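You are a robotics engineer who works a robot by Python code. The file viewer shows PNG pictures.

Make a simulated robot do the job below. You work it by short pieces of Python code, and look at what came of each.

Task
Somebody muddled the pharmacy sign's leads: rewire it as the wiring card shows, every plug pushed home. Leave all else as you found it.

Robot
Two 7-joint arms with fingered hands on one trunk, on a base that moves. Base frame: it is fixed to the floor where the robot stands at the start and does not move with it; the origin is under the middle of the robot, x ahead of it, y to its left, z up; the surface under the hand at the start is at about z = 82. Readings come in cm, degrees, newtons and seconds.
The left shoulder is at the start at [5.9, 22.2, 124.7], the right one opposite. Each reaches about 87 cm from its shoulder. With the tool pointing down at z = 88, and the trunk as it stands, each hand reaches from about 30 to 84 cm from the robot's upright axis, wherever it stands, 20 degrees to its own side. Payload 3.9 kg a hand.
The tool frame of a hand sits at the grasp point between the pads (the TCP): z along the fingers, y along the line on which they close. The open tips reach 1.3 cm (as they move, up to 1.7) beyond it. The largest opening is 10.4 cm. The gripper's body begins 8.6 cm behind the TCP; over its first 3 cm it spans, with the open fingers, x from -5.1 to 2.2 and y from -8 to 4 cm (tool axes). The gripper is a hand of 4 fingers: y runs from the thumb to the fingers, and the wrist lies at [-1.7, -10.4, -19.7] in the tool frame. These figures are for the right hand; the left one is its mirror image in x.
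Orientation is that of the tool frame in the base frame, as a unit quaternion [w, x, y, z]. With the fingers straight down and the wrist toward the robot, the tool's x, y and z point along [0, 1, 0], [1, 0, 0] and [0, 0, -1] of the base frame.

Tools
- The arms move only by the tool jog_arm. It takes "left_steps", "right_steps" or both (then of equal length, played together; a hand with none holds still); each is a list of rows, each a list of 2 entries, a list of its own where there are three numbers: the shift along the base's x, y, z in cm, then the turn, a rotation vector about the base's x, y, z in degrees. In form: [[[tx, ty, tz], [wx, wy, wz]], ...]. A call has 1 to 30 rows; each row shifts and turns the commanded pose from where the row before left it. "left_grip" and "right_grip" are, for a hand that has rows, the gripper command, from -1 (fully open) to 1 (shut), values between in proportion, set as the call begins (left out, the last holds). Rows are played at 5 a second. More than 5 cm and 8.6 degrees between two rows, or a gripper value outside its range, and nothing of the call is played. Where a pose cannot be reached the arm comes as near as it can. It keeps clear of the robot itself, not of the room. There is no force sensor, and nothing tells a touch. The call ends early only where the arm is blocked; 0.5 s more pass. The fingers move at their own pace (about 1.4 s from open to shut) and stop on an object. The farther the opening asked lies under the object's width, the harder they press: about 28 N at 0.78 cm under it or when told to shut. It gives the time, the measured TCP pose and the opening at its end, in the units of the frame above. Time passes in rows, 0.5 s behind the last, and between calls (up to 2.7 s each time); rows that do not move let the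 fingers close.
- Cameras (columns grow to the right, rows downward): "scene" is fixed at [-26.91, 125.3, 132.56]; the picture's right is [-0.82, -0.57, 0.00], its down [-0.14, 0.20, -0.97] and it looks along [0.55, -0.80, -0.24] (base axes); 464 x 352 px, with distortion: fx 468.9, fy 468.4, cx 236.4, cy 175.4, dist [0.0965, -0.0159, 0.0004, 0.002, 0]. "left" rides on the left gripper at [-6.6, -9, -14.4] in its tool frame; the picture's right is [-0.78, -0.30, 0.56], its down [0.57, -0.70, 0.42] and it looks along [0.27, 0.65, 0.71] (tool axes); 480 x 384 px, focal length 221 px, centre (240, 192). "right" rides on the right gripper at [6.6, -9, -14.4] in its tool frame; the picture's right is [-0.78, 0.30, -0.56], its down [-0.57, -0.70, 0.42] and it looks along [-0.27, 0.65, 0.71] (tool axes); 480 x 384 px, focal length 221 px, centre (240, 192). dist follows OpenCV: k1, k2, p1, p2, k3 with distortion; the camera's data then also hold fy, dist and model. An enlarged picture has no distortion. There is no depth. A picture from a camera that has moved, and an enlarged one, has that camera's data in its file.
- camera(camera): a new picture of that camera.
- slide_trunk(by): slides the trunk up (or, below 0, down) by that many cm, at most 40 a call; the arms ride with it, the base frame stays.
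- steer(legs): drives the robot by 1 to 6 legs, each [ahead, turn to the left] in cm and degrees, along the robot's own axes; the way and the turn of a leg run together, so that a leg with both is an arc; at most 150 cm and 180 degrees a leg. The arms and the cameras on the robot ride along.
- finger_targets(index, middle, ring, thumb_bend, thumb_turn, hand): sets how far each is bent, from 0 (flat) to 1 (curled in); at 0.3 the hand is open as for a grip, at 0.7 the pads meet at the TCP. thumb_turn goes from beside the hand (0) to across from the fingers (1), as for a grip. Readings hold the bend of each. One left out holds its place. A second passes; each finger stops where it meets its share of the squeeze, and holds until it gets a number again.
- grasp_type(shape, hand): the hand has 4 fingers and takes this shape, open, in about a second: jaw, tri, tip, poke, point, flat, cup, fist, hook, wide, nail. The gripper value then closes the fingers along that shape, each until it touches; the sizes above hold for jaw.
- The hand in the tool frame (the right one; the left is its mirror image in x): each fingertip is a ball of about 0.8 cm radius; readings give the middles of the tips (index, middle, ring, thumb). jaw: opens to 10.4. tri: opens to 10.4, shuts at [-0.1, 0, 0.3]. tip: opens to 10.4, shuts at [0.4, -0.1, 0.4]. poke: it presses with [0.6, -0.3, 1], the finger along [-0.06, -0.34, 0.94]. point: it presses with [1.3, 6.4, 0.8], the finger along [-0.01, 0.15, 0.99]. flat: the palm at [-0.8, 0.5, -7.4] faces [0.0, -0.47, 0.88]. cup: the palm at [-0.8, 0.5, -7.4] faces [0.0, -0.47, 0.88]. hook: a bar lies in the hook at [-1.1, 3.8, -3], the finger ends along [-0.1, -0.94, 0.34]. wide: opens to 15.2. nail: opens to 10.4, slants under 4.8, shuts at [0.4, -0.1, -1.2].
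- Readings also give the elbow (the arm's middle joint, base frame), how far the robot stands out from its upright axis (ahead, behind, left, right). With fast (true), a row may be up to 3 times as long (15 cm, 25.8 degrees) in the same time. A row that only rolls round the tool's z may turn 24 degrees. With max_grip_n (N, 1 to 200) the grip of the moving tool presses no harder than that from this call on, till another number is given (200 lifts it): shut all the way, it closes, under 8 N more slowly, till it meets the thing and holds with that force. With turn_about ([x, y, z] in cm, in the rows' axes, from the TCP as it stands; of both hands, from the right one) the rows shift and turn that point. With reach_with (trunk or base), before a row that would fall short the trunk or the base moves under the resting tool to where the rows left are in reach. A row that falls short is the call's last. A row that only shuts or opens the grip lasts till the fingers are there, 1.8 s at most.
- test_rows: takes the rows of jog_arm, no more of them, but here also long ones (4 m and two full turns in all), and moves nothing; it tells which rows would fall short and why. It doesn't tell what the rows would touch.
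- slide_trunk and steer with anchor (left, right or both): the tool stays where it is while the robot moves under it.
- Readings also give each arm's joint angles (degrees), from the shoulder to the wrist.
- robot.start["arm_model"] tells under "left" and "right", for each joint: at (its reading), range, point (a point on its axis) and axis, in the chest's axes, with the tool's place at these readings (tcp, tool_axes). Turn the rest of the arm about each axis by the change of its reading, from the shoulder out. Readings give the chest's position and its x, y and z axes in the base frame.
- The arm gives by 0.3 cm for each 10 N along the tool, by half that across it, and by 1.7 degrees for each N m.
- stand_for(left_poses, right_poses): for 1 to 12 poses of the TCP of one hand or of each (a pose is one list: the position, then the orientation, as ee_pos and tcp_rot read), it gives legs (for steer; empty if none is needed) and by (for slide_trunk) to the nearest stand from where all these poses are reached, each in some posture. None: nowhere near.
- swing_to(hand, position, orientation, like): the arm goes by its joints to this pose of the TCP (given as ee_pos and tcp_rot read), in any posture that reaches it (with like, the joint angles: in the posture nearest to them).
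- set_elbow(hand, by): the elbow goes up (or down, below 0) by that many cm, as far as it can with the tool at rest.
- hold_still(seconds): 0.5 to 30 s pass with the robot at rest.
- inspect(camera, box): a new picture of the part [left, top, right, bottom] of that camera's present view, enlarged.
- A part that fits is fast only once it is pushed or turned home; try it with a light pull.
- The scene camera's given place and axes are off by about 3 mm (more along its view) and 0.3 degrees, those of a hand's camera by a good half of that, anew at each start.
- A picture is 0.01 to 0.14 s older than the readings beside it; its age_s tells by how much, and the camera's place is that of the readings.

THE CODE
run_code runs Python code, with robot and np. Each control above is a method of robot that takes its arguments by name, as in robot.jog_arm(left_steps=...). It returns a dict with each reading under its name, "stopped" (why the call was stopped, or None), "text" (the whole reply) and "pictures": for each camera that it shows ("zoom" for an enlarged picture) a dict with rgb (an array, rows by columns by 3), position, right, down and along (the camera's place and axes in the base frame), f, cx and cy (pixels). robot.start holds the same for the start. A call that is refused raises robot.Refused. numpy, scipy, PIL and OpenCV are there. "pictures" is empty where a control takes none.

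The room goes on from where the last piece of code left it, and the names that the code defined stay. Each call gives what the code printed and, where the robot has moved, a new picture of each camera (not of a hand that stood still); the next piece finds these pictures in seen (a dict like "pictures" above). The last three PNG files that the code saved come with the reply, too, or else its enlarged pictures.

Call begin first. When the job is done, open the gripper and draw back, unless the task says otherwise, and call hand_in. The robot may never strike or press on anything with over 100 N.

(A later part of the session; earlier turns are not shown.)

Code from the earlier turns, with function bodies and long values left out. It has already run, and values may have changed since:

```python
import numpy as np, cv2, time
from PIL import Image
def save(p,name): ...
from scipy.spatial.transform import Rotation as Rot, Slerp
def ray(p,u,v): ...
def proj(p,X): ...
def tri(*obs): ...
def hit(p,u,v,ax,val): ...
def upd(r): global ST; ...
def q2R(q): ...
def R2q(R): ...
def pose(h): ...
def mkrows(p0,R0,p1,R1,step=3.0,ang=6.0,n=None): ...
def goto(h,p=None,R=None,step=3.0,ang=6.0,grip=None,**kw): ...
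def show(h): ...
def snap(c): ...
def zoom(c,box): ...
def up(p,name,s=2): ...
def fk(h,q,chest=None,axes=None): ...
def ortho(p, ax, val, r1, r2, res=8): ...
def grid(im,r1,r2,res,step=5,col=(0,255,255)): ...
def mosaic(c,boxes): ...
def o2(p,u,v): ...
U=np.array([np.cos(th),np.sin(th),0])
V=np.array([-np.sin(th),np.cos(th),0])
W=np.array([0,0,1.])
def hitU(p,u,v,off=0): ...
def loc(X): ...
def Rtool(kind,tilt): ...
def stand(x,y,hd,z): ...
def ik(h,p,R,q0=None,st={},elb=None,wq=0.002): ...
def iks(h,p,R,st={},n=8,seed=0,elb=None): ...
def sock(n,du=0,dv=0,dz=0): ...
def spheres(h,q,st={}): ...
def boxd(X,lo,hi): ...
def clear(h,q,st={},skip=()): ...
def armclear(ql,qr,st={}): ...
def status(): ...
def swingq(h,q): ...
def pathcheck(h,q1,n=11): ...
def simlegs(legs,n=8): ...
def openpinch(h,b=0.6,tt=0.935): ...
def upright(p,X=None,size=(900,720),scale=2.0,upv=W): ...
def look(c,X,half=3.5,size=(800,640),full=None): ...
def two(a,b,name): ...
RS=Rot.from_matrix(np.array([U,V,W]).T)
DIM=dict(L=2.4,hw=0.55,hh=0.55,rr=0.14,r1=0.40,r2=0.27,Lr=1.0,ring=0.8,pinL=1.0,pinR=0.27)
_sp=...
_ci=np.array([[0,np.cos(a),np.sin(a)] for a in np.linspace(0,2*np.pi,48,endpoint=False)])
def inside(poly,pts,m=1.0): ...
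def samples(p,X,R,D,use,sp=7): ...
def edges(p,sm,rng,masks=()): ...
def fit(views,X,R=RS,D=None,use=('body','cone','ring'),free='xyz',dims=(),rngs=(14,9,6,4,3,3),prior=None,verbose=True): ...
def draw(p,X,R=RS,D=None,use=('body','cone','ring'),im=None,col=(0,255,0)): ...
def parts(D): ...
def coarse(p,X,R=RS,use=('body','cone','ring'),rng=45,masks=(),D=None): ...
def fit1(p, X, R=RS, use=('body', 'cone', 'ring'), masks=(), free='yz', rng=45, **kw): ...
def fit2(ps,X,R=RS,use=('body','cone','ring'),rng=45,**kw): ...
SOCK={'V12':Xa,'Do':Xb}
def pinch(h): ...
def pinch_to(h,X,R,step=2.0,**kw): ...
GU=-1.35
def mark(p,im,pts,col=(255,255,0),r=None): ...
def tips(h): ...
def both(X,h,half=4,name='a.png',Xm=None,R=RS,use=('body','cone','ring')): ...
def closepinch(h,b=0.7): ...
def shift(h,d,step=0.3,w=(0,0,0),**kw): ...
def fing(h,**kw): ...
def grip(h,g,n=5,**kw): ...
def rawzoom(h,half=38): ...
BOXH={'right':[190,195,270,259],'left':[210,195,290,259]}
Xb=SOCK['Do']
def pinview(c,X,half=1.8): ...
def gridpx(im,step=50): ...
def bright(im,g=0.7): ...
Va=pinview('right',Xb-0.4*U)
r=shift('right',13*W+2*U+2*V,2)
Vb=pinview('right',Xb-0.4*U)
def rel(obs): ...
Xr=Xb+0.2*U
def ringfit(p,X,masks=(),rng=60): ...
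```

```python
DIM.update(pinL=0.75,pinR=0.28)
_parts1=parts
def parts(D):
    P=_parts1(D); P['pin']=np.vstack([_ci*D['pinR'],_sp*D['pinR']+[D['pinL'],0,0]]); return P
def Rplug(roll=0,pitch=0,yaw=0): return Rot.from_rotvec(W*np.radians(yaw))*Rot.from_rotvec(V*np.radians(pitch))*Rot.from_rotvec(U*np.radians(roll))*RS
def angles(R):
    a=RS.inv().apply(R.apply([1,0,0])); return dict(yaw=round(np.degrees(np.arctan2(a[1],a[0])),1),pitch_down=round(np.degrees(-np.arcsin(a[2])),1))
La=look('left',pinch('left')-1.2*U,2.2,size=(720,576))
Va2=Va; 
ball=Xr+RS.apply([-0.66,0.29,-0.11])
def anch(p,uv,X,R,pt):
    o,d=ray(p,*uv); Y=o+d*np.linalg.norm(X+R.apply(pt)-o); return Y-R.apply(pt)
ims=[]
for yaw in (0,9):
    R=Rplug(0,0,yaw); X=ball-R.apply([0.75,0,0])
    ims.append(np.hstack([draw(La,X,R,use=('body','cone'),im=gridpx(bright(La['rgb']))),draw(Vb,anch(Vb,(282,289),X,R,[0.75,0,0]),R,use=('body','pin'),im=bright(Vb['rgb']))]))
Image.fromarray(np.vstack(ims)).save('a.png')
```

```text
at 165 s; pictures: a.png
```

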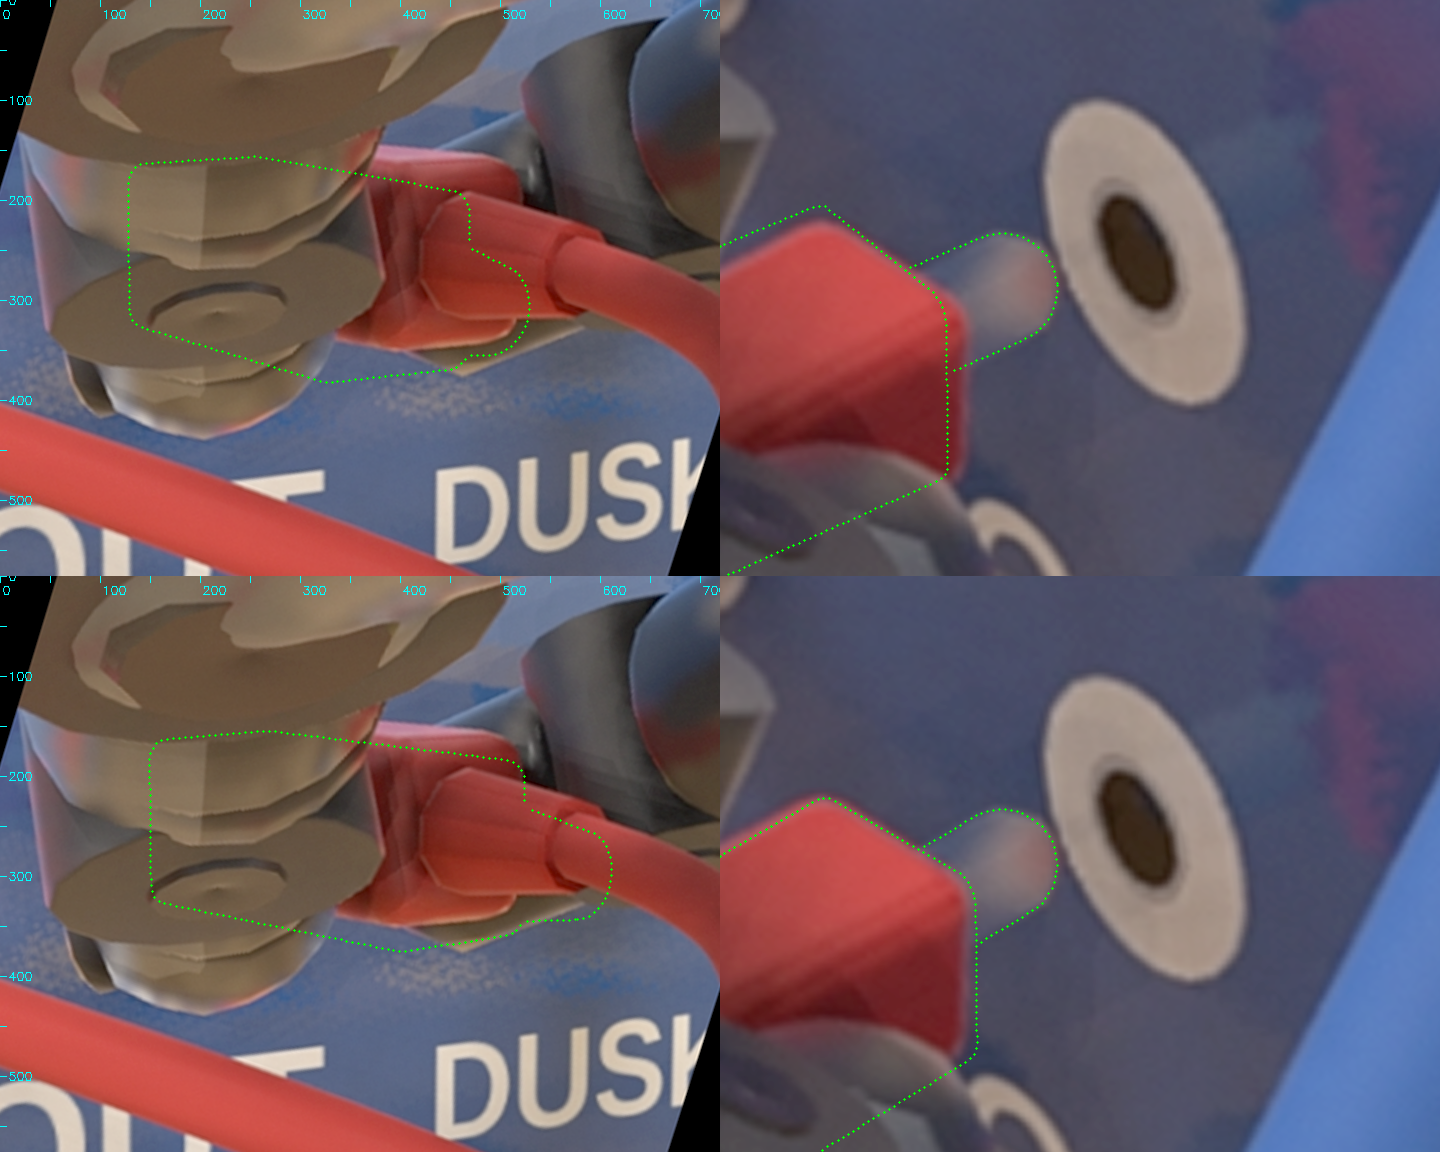

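```python
BALL={}
def setball(h,X):
    p,R=pose(h); BALL[h]=R.inv().apply(X-p); print('ball in tool',BALL[h])
def ballpos(h):
    p,R=pose(h); return p+R.apply(BALL[h])
def turn(h,w,d=(0,0,0),step=0.5):
    p,R=pose(h); w=np.array(w,float); d=np.array(d,float); n=int(max(1,np.ceil(np.linalg.norm(w)/2),np.ceil(np.linalg.norm(d)/step)))
    r=upd(robot.jog_arm(**{h+'_steps':[[(d/n).tolist(),(w/n).tolist()]]*n},turn_about=R.apply(BALL[h]).tolist()))
    print(h,'ball',loc(ballpos(h)),r[h+'_fingertips'][0],r[h+'_fingertips'][3],r[h+'_width']); return r
setball('left',ball)
HL0=zoom('left',BOXH['left'])
r=shift('left',-1.0*U+3*W,0.5)
r=turn('left',-8*W-1*V)
r=shift('left',(10.25-0.29)*V,1.0)
r=shift('left',-2.89*W+0.3*U,0.5)
print(loc(ballpos('left')))
HL1=zoom('left',BOXH['left']); two(HL0,HL1,'b.png')
r=shift('right',8*V,2); status()
Xa=SOCK['V12']
Vb=pinview('right',Xa-0.6*U)
r=shift('right',-13*W-2*U-2*V,2); status()
Va=pinview('right',Xa-0.6*U)
two(gridpx(bright(Va['rgb'])),gridpx(bright(Vb['rgb'])),'a.png')
```

```text
ball in tool [0.27 0.22 2.27]
left pinch [-3.56 48.7   2.83] tips [-0.85, 1.75, 0.57] [-1.04, -0.55, 0.17] 0.79
left ball [-1.43 48.3   2.73] [-0.85, 1.75, 0.57] [-1.04, -0.55, 0.17] 0.8
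left pinch [-3.83 58.87  2.57] tips [-0.85, 1.75, 0.57] [-1.04, -0.55, 0.17] 0.79
left pinch [-3.17 58.78 -0.16] tips [-0.85, 1.75, 0.57] [-1.04, -0.55, 0.17] 0.79
[-1.06 58.16 -0.15]
right pinch [-5.61 37.76 19.05] tips [0.82, 1.43, 0.52] [0.1, -0.7, 0.23] 0.75
clear L (2.3, 'rail', 'tips') R (7.9, 'letters', 'tips') arms (19.5, 'knuck', 'knuck')
right pinch [-7.61 35.63  5.95] tips [0.82, 1.43, 0.52] [0.1, -0.7, 0.23] 0.75
clear L (2.3, 'rail', 'tips') R (6.7, 'rail', 'tips') arms (14.2, 'knuck', 'knuck')
at 175 s; pictures: scene, right, left, b.png, a.png
```

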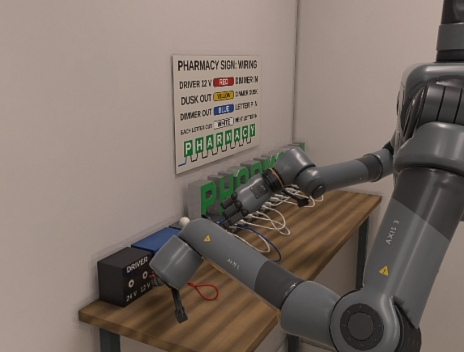

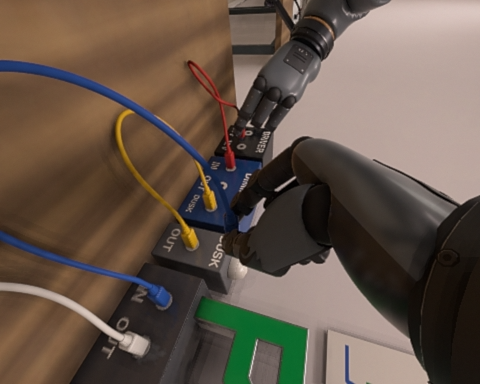

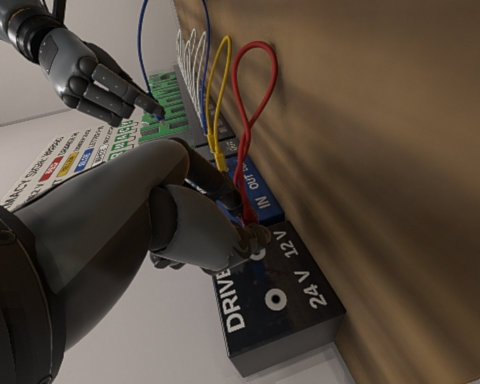

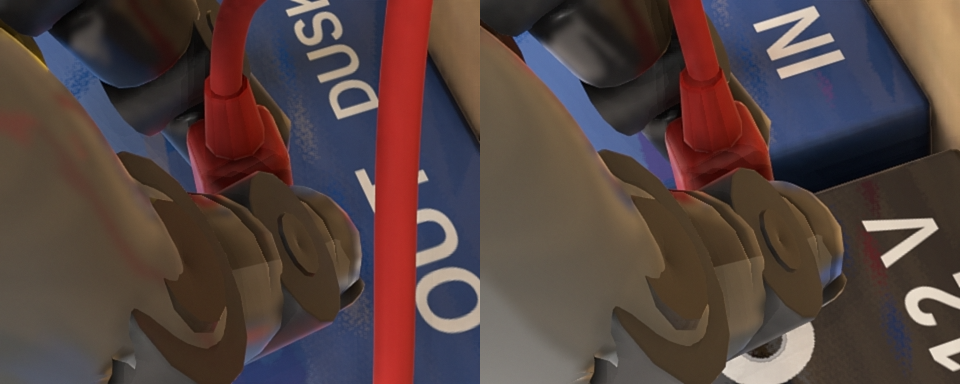

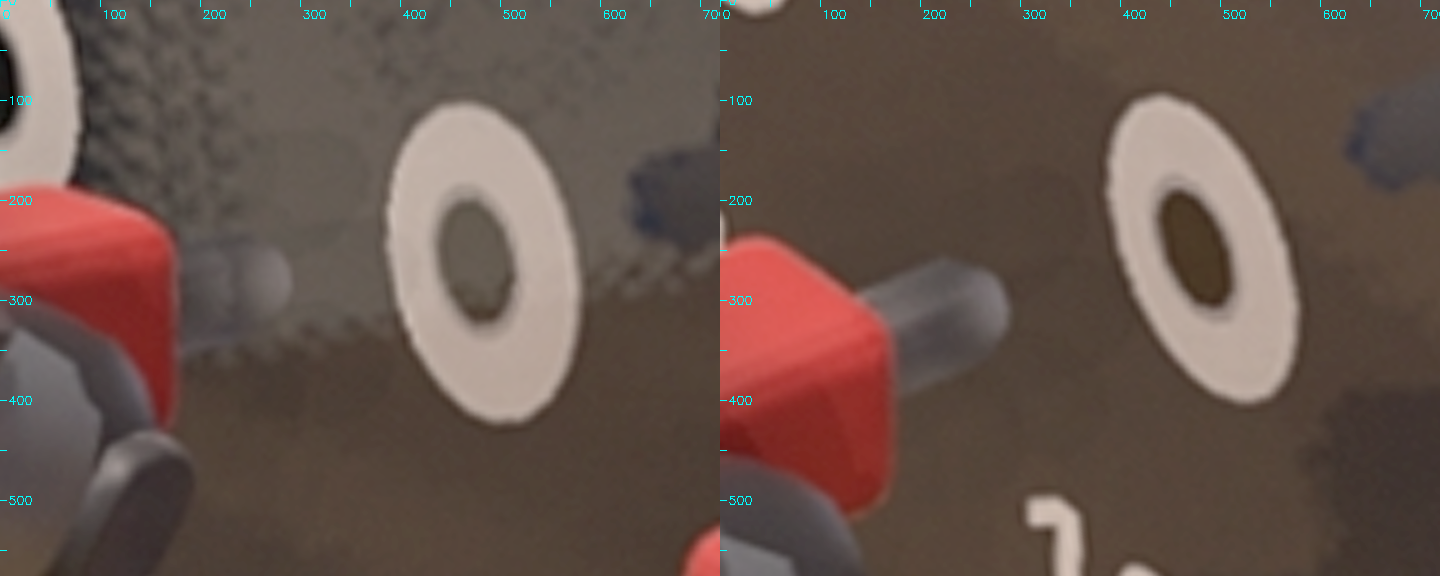

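```python
Xr=Xa+0.2*U
e=rel([(Va,(484,262),(236,289),Xr),(Vb,(482,248),(234,313),Xr)]); print(e)
def drawpin(p,uv,R=RS,X0=None):
    X=anch(p,uv,X0,R,[DIM['pinL'],0,0]); return draw(p,X,R,use=('body','pin'),im=bright(p['rgb']))
two(drawpin(Va,(236,289),X0=Xa-2*U),drawpin(Vb,(234,313),X0=Xa-2*U),'a.png')
```

```text
res [0.004, 0.004]
[-1.4   0.16  0.05]
at 175 s; pictures: a.png
```

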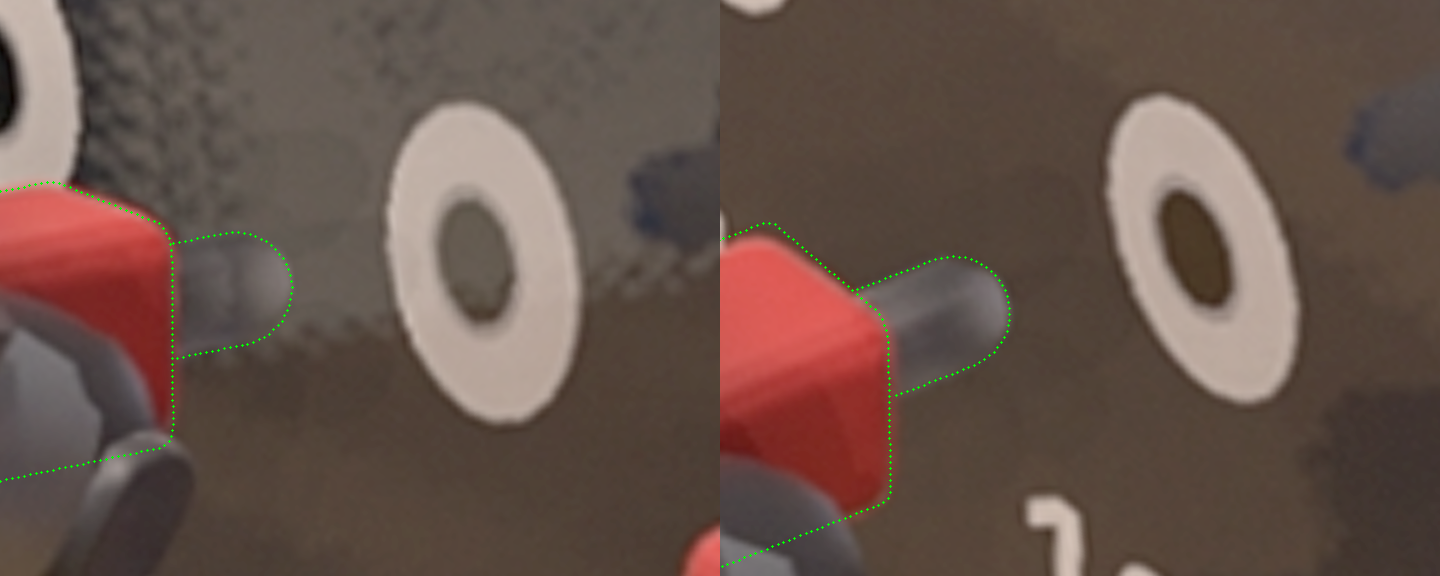

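```python
r=shift('left',-0.12*V-0.04*W+0.5*U,0.15)
r=shift('left',0.65*U,0.15)
Va=pinview('right',Xa-0.6*U)
r=shift('left',0.4*U,0.1)
Vc=pinview('right',Xa-0.6*U)
two(gridpx(bright(Va['rgb'])),gridpx(bright(Vc['rgb'])),'a.png')
```

```text
left pinch [-2.62 58.8  -0.05] tips [-0.85, 1.75, 0.57] [-1.04, -0.55, 0.17] 0.79
left pinch [-2.08 58.71 -0.24] tips [-0.85, 1.75, 0.57] [-1.04, -0.55, 0.17] 0.79
left pinch [-1.8  58.77 -0.19] tips [-0.77, 1.82, 0.64] [-1.13, -0.38, 0.19] 0.79
at 179 s; pictures: scene, left, a.png
```

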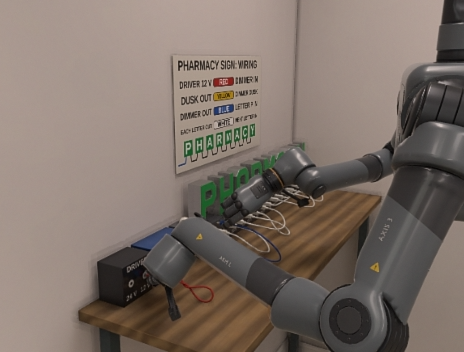

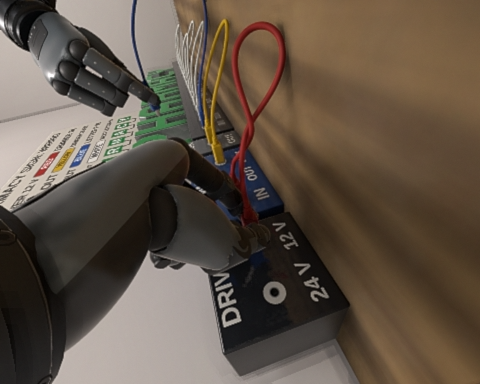

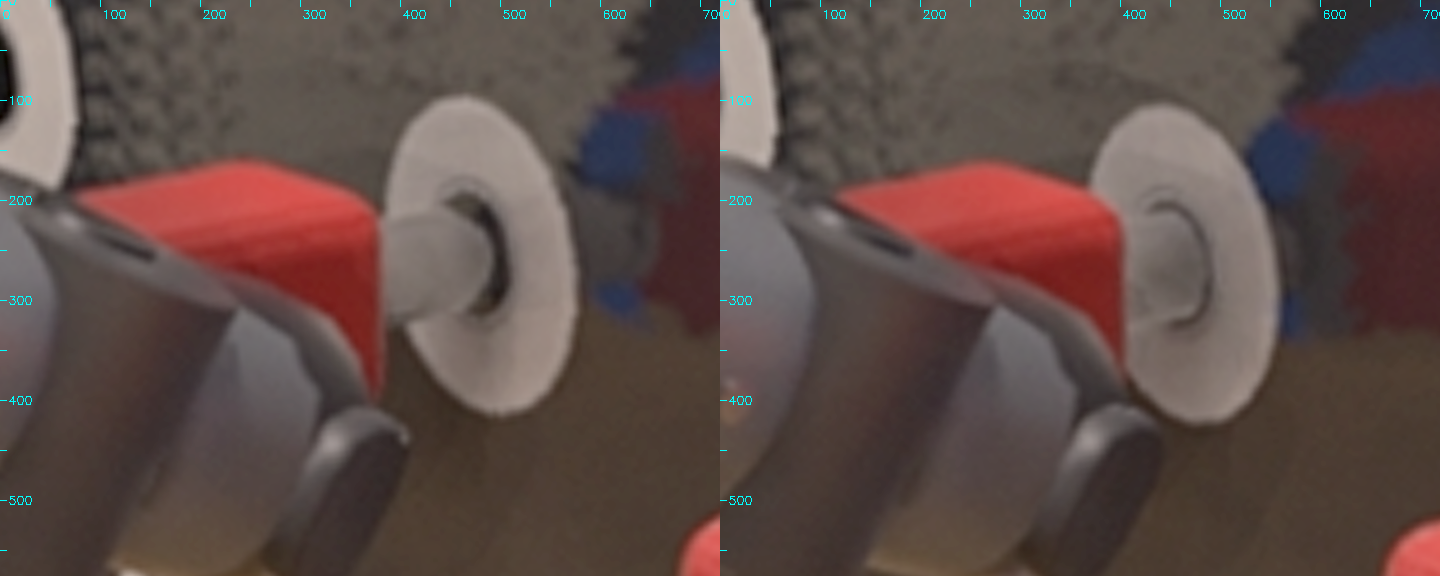

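```python
r=shift('left',0.7*U,0.1)
Va=pinview('right',Xa-0.6*U); La=look('left',pinch('left')-1.2*U,2.6,size=(720,576))
two(gridpx(bright(Va['rgb'])),gridpx(bright(La['rgb'])),'a.png')
```

```text
left pinch [-1.14 58.44 -0.26] tips [-0.77, 1.05, 0.45] [-0.45, -1.38, 0.47] 0.98
at 181 s; pictures: scene, left, a.png
```

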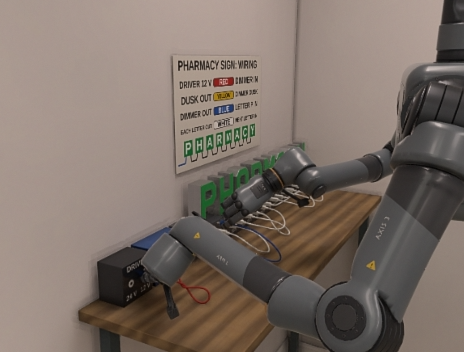

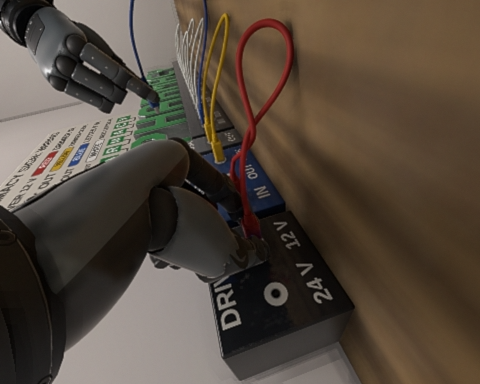

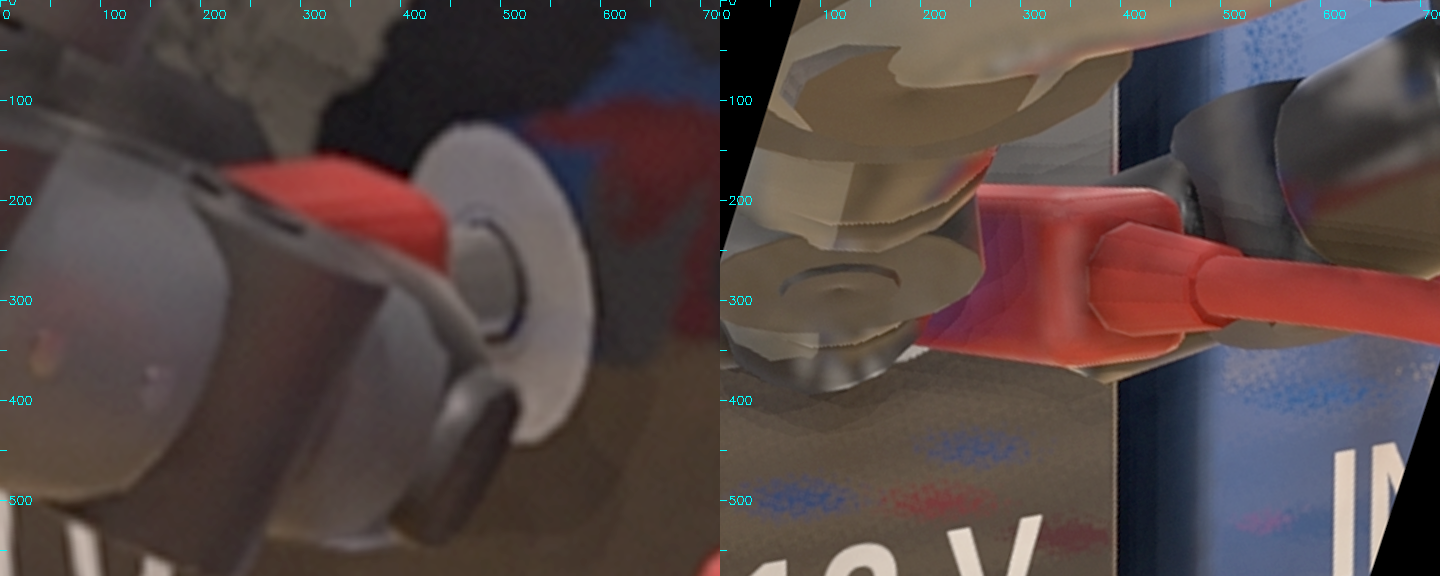

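```python
fing('left',thumb_bend=0.8)
def chk(h,X,name='a.png'):
    o='right' if h=='left' else 'left'
    a=pinview(o,X-0.6*U); b=look(h,pinch(h)-1.2*U,2.6,size=(720,576))
    two(gridpx(bright(a['rgb'])),gridpx(bright(b['rgb'])),name); return a,b
_=chk('left',Xa,'b.png')
r=shift('left',0.4*U,0.1); print(r['left_bend'])
_=chk('left',Xa)
```

```text
{'thumb_bend': 0.8} [0.56, 0.95, 0.97, 0.73, 0.93] [-0.88, 2.3, 0.68] [-1.44, 0.51, -0.38] 0.69 pinch [-1.13 59.05 -0.23]
left pinch [-1.06 59.05 -0.32] tips [-0.88, 2.3, 0.68] [-1.44, 0.51, -0.38] 0.71
[0.55, 0.95, 0.97, 0.73, 0.93]
at 183 s; pictures: scene, left, b.png, a.png
```

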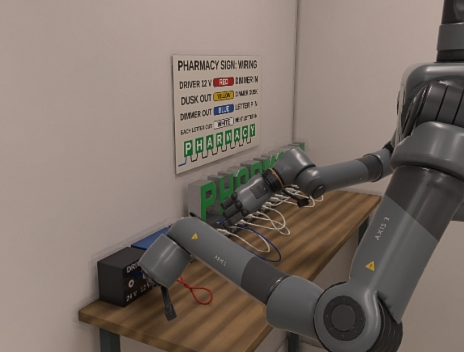

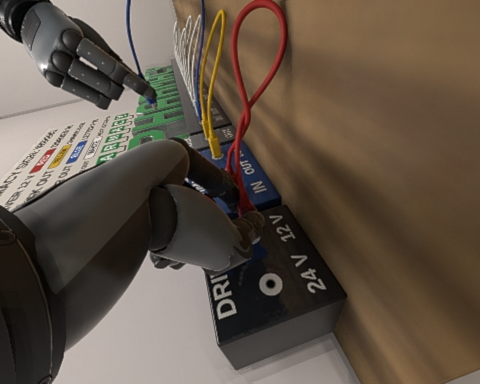

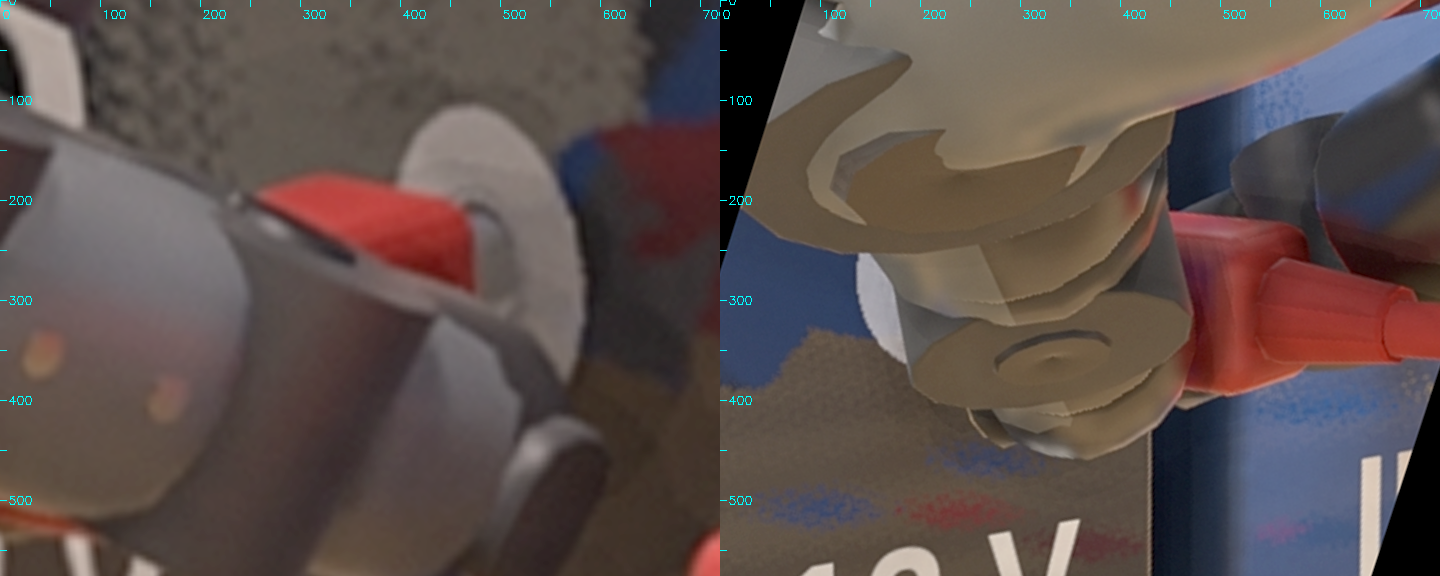

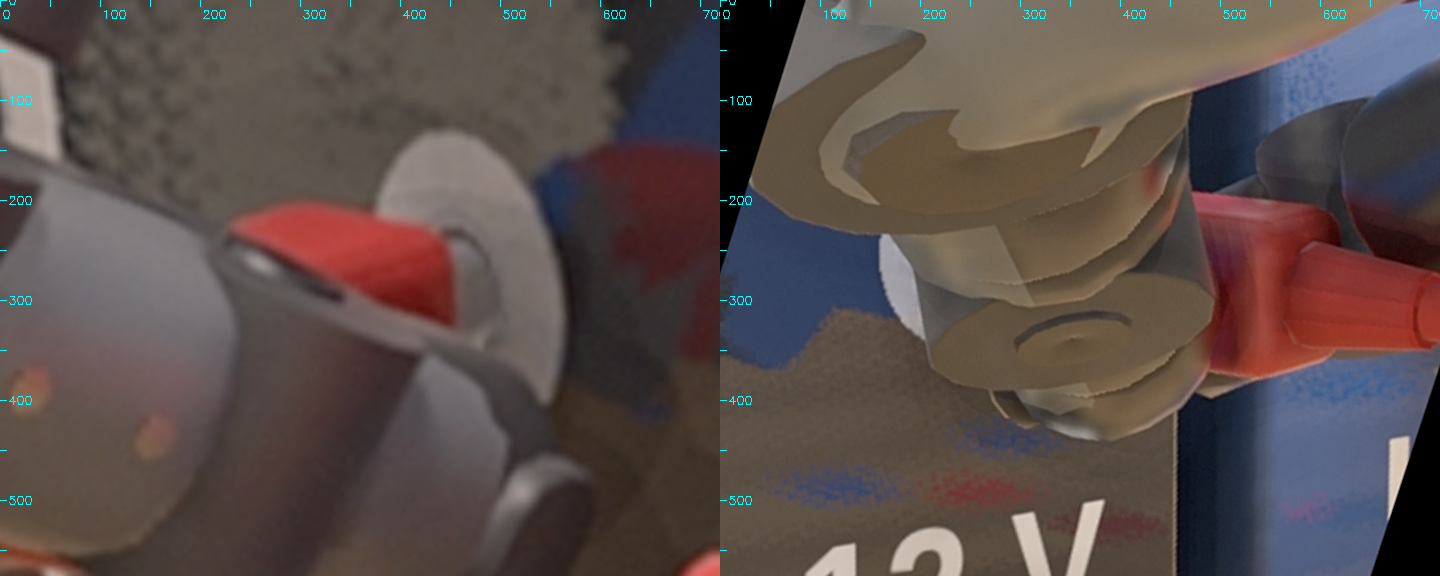

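```python
r=shift('left',-0.5*U,0.15)
fing('left',thumb_bend=0.715)
r=upd(robot.hold_still(seconds=1)); print(r['left_bend'],r['left_fingertips'],r['left_width'],loc(pinch('left')))
_=chk('left',Xa)
```

```text
left pinch [-1.   59.07 -0.41] tips [-0.88, 2.3, 0.68] [-1.32, 0.52, -0.41] 0.71
{'thumb_bend': 0.715} [0.55, 0.95, 0.97, 0.74, 0.93] [-0.88, 2.3, 0.68] [-1.28, -0.16, -0.09] 1.13 pinch [-0.97 58.8  -0.24]
[0.55, 0.95, 0.97, 0.76, 0.93] [[-0.83, 2.39, 0.76], [1.01, -1.1, -4.79], [2.89, -1.17, -5.68], [-1.25, -0.1, -0.1]] 1.13 [-0.98 58.78 -0.29]
at 186 s; pictures: scene, left, a.png
```

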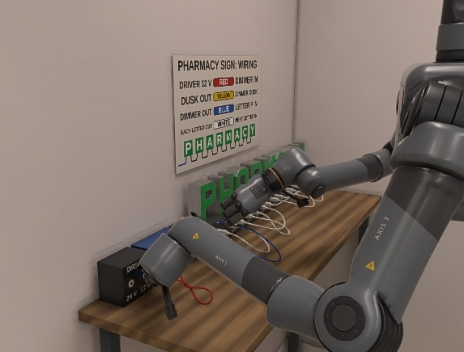

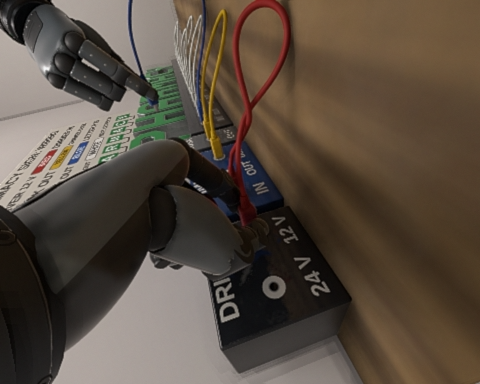

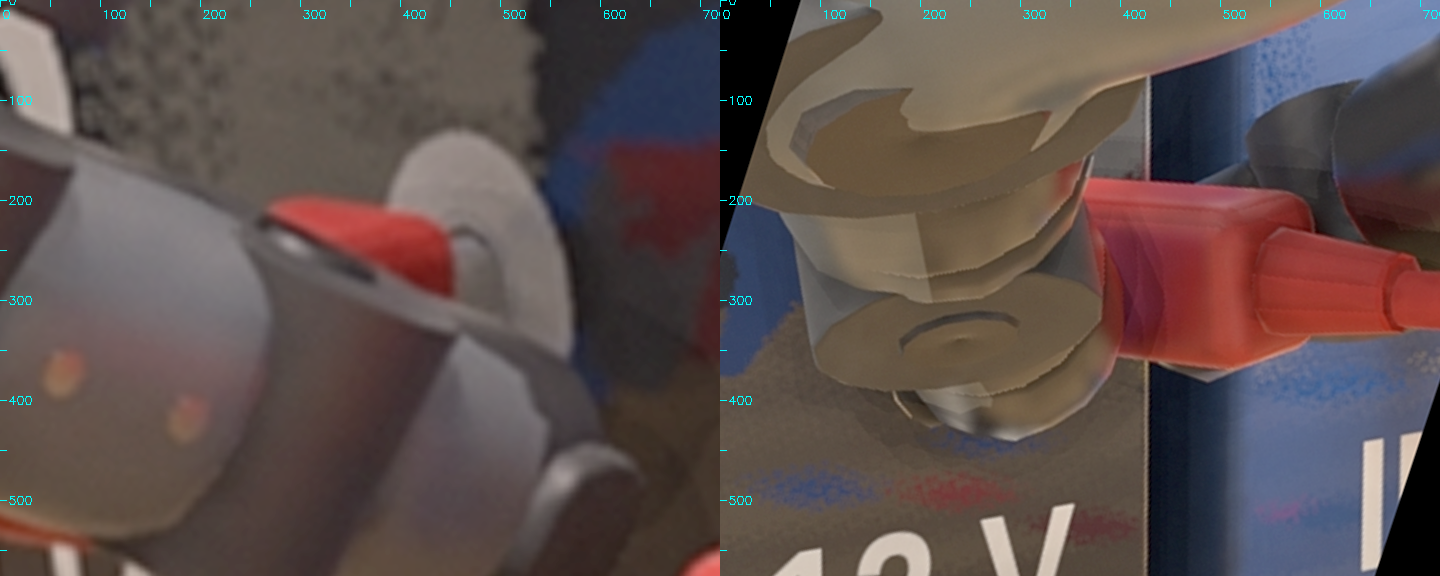

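```python
fing('left',index=0.85)
_=chk('left',Xa,'b.png')
```

```text
{'index': 0.85} [0.59, 0.95, 0.97, 0.63, 0.93] [-0.78, 1.94, 0.52] [-1.28, -0.46, -0.02] 1.01 pinch [-1.2  58.72 -0.09]
at 187 s; pictures: scene, b.png
```

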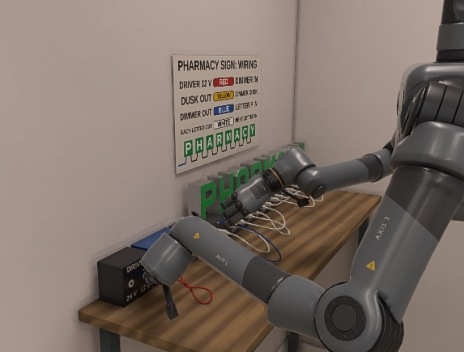

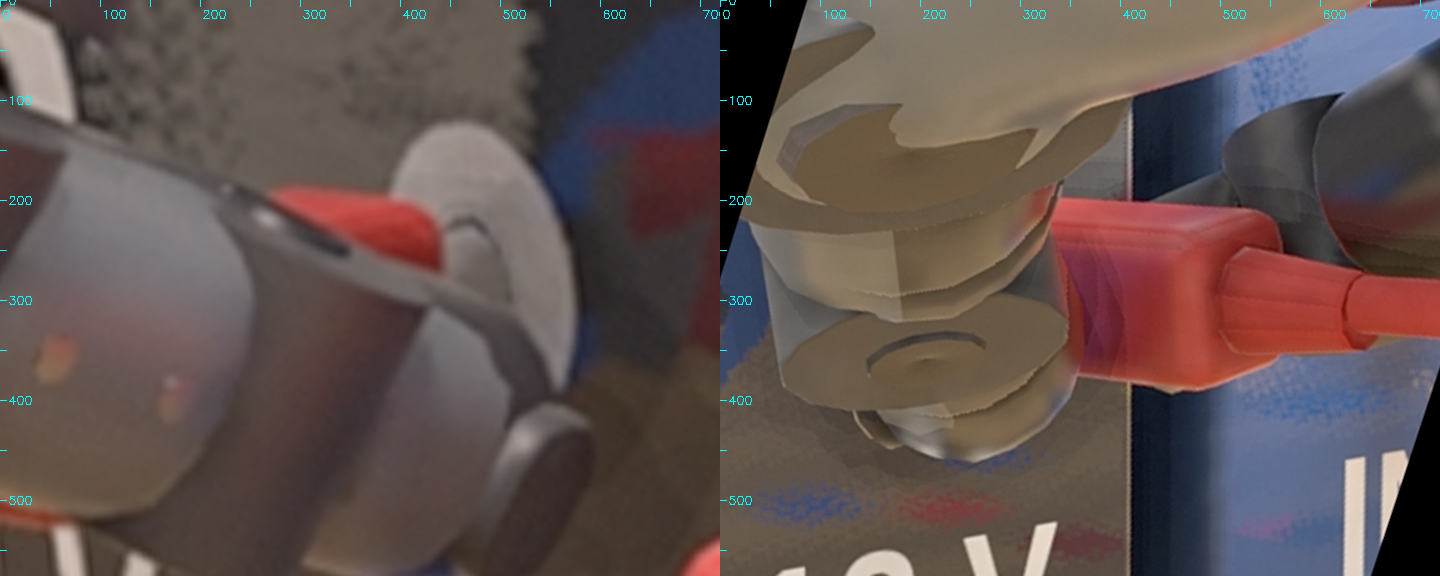

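```python
r=shift('left',0.5*V+0.05*U,0.1); print(r['left_bend'])
_=chk('left',Xa)
```

```text
left pinch [-1.08 59.04 -0.06] tips [-0.74, 2.02, 0.61] [-1.22, -0.45, -0.03] 1.08
[0.58, 0.95, 0.97, 0.78, 0.93]
at 189 s; pictures: scene, left, a.png
```

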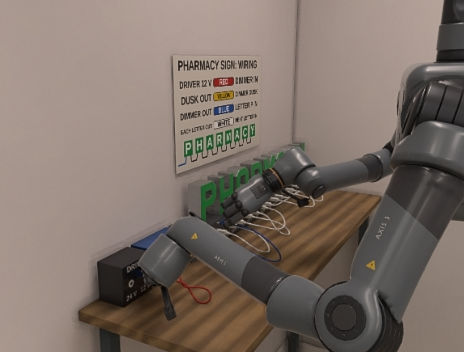

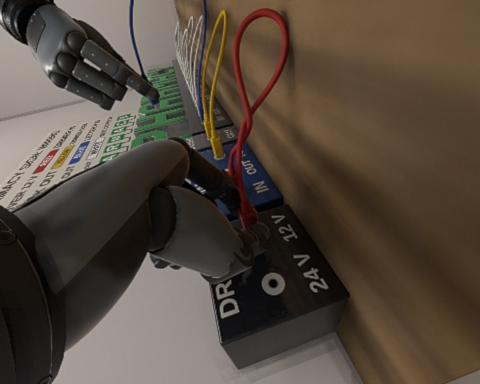

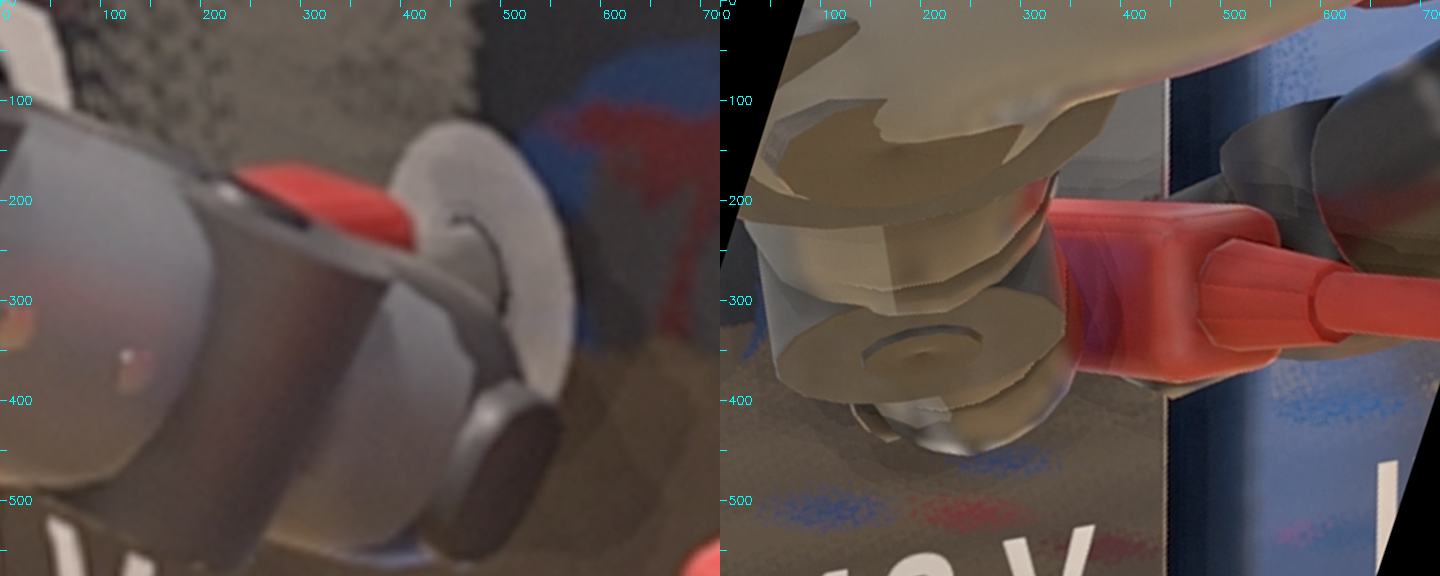

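```python
r=shift('left',0.15*V,0.15,max_grip_n=14); print(r['left_shape'],r['left_bend'])
fing('left',thumb_bend=0.9)
r=upd(robot.hold_still(seconds=1)); print(r['left_bend'],r['left_fingertips'],r['left_width'],loc(pinch('left')))
_=chk('left',Xa)
```

```text
left pinch [-1.16 59.22 -0.13] tips [-0.94, 1.92, 0.56] [-1.21, -0.36, 0.07] 1.07
fingers [0.58, 0.95, 0.97, 0.76, 0.93]
{'thumb_bend': 0.9} [0.55, 0.95, 0.97, 0.75, 0.93] [-0.91, 2.42, 0.68] [-1.32, 0.04, -0.29] 0.96 pinch [-0.94 59.22 -0.04]
[0.55, 0.95, 0.97, 0.75, 0.93] [[-0.91, 2.42, 0.68], [1.01, -1.1, -4.79], [2.89, -1.17, -5.68], [-1.32, 0.04, -0.29]] 0.97 [-0.95 59.23 -0.04]
at 192 s; pictures: scene, a.png
```

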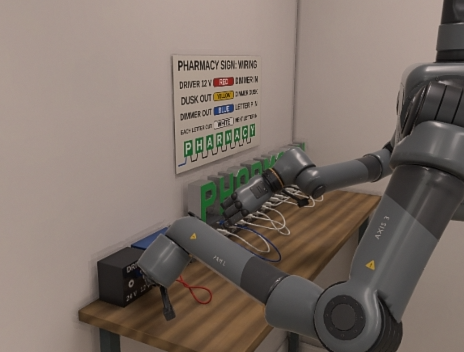

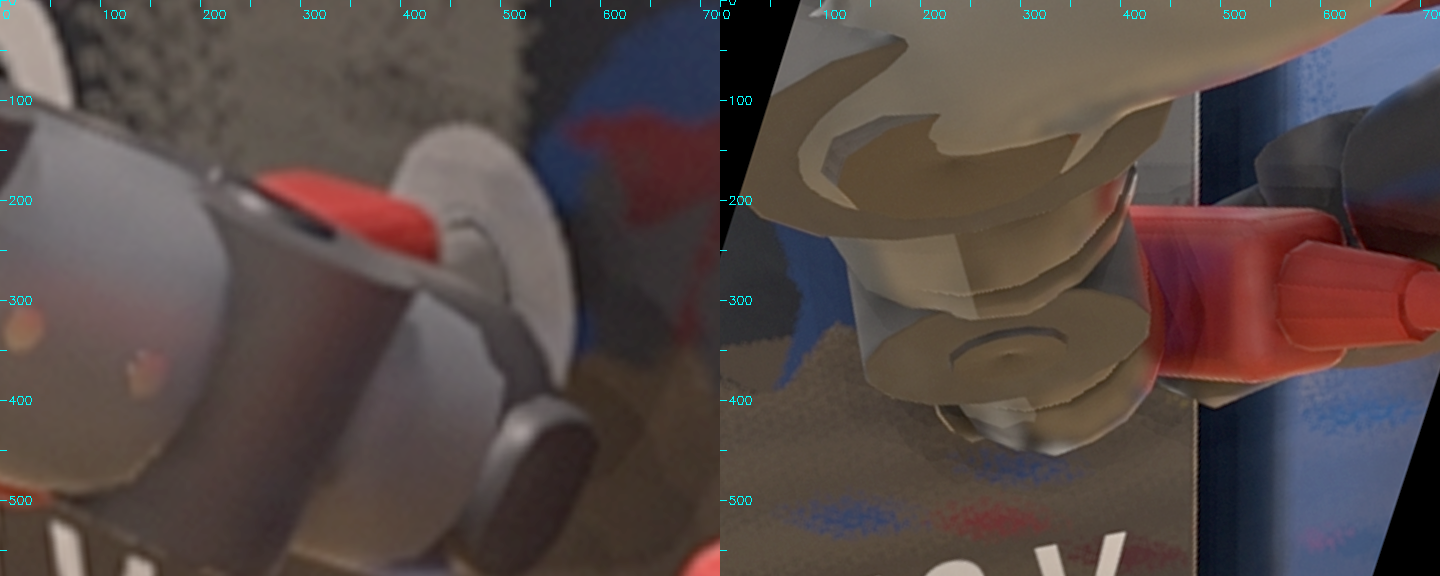

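```python
r=shift('left',0.45*V+0.15*U,0.1); print(r['left_bend'])
_=chk('left',Xa)
```

```text
left pinch [-0.93 59.46 -0.12] tips [-0.91, 2.42, 0.68] [-1.27, 0.18, -0.33] 0.95
[0.55, 0.95, 0.97, 0.75, 0.94]
at 193 s; pictures: scene, a.png
```

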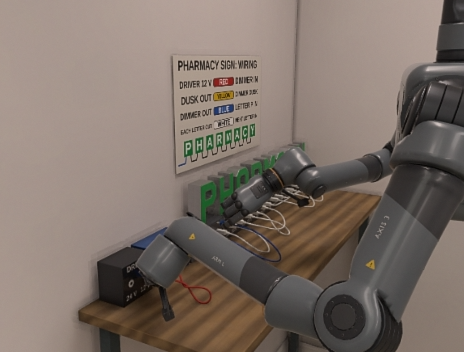

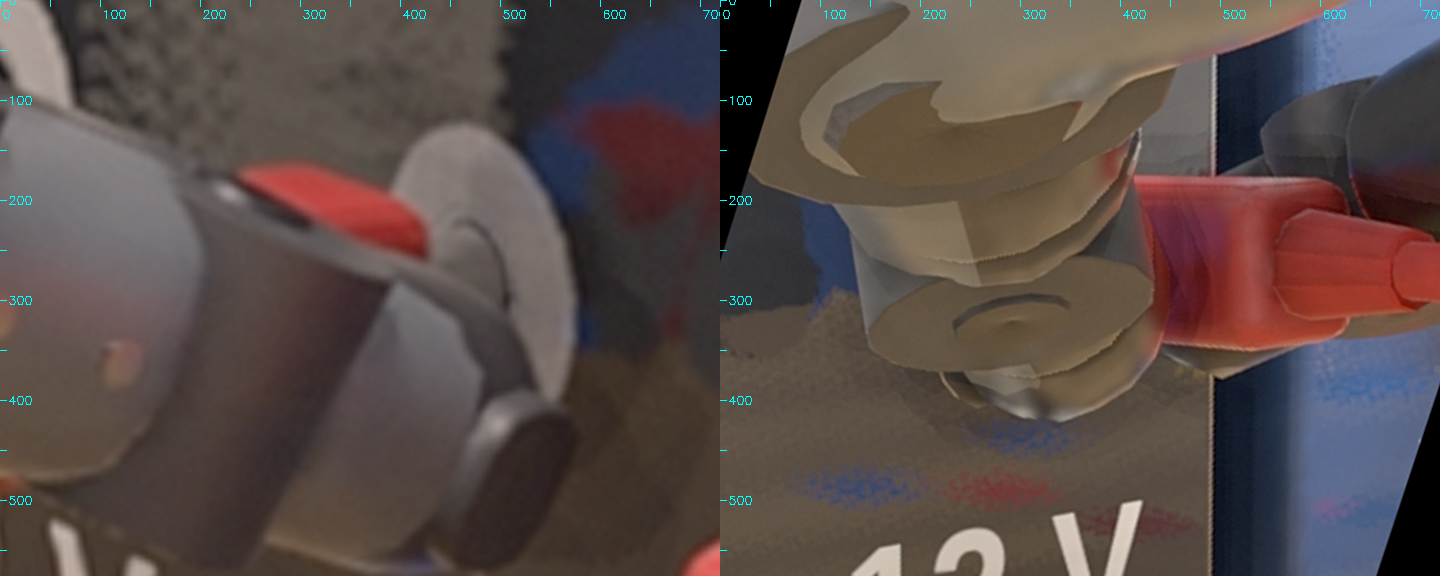

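```python
setball('left',Xa+0.3*U)
r=turn('left',-10*W,-0.15*V)
_=chk('left',Xa,'b.png')
r=shift('left',0.4*U,0.1); print(r['left_bend'])
_=chk('left',Xa)
```

```text
ball in tool [-0.15  0.93  1.66]
left ball [ 0.3  58.12 -0.29] [-0.91, 2.42, 0.68] [-1.19, 0.26, -0.22] 0.94
left pinch [-0.68 59.59 -0.2 ] tips [-0.87, 2.54, 0.67] [-1.3, 0.26, -0.38] 0.94
[0.54, 0.95, 0.97, 0.75, 0.94]
at 195 s; pictures: scene, left, b.png, a.png
```

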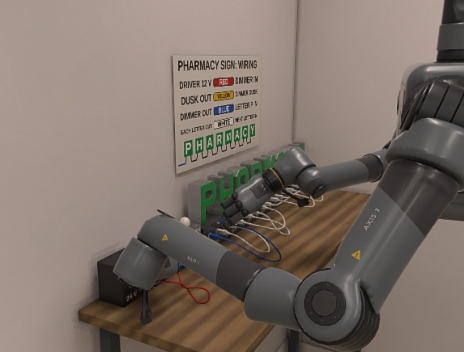

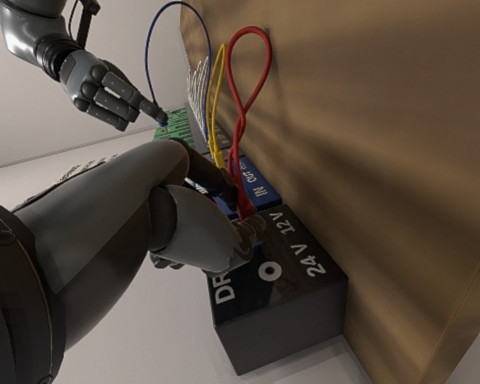

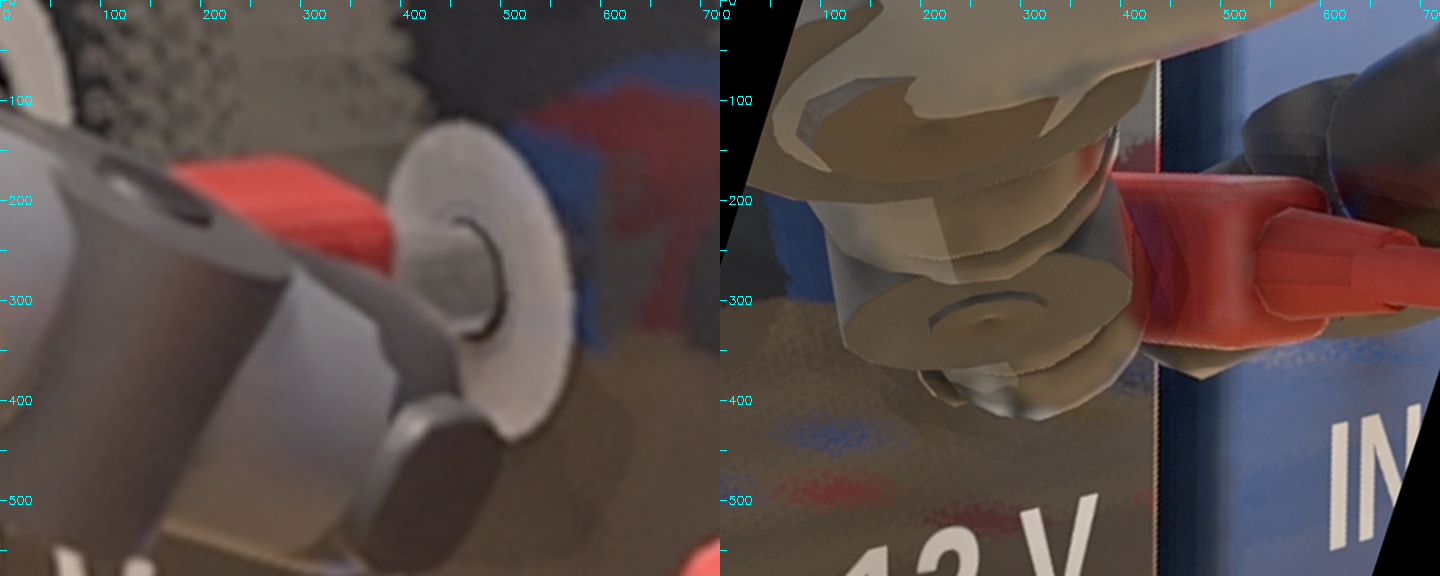

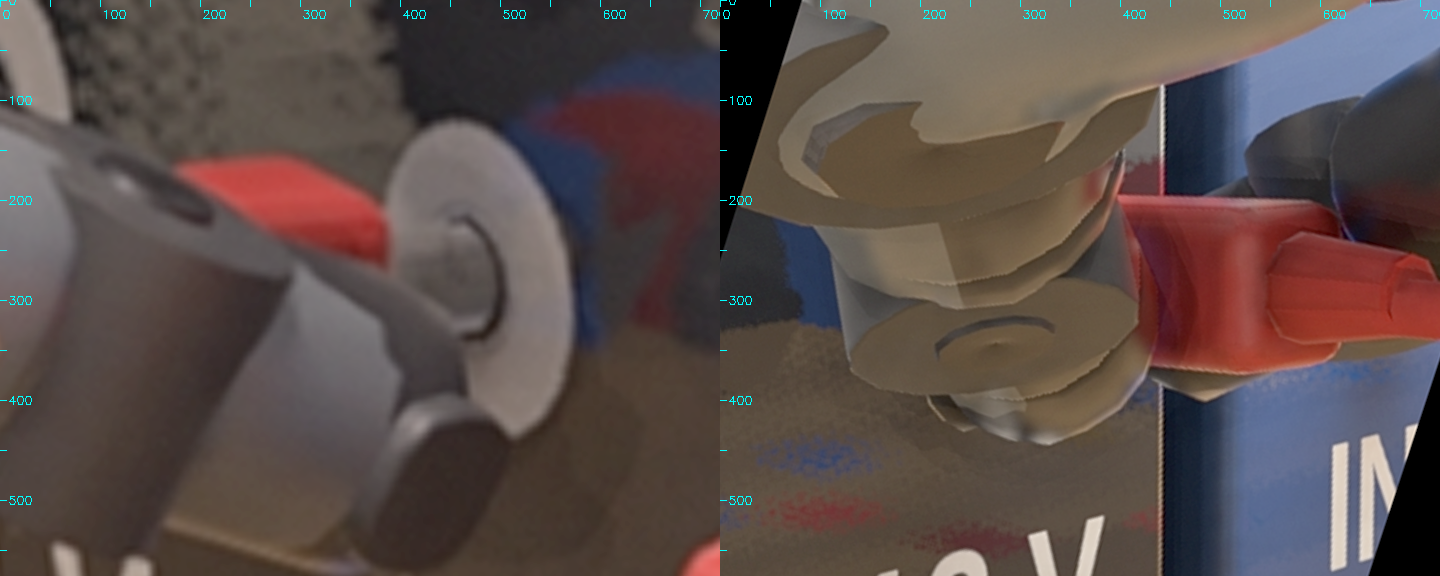

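```python
Va=look('right',Xa-1.0*U,3.5,size=(720,576))
r=shift('right',16*W+4*U+4*V,2); status()
Vb=look('right',Xa-1.0*U,3.5,size=(720,576))
print(RS.inv().apply(Vb['along']))
two(gridpx(bright(Va['rgb'])),gridpx(bright(Vb['rgb'])),'a.png')
Sc=look('scene',Xa-1.0*U,7,size=(720,576)); save(Sc,'b.png')
```

```text
right pinch [-3.58 39.47 21.85] tips [0.82, 1.43, 0.52] [0.1, -0.7, 0.23] 0.75
clear L (-0.4, 'rail', 'tips') R (9.0, 'letters', 'tips') arms (21.6, 'knuck', 'tips')
[ 0.41  0.65 -0.64]
at 198 s; pictures: scene, right, a.png, b.png
```

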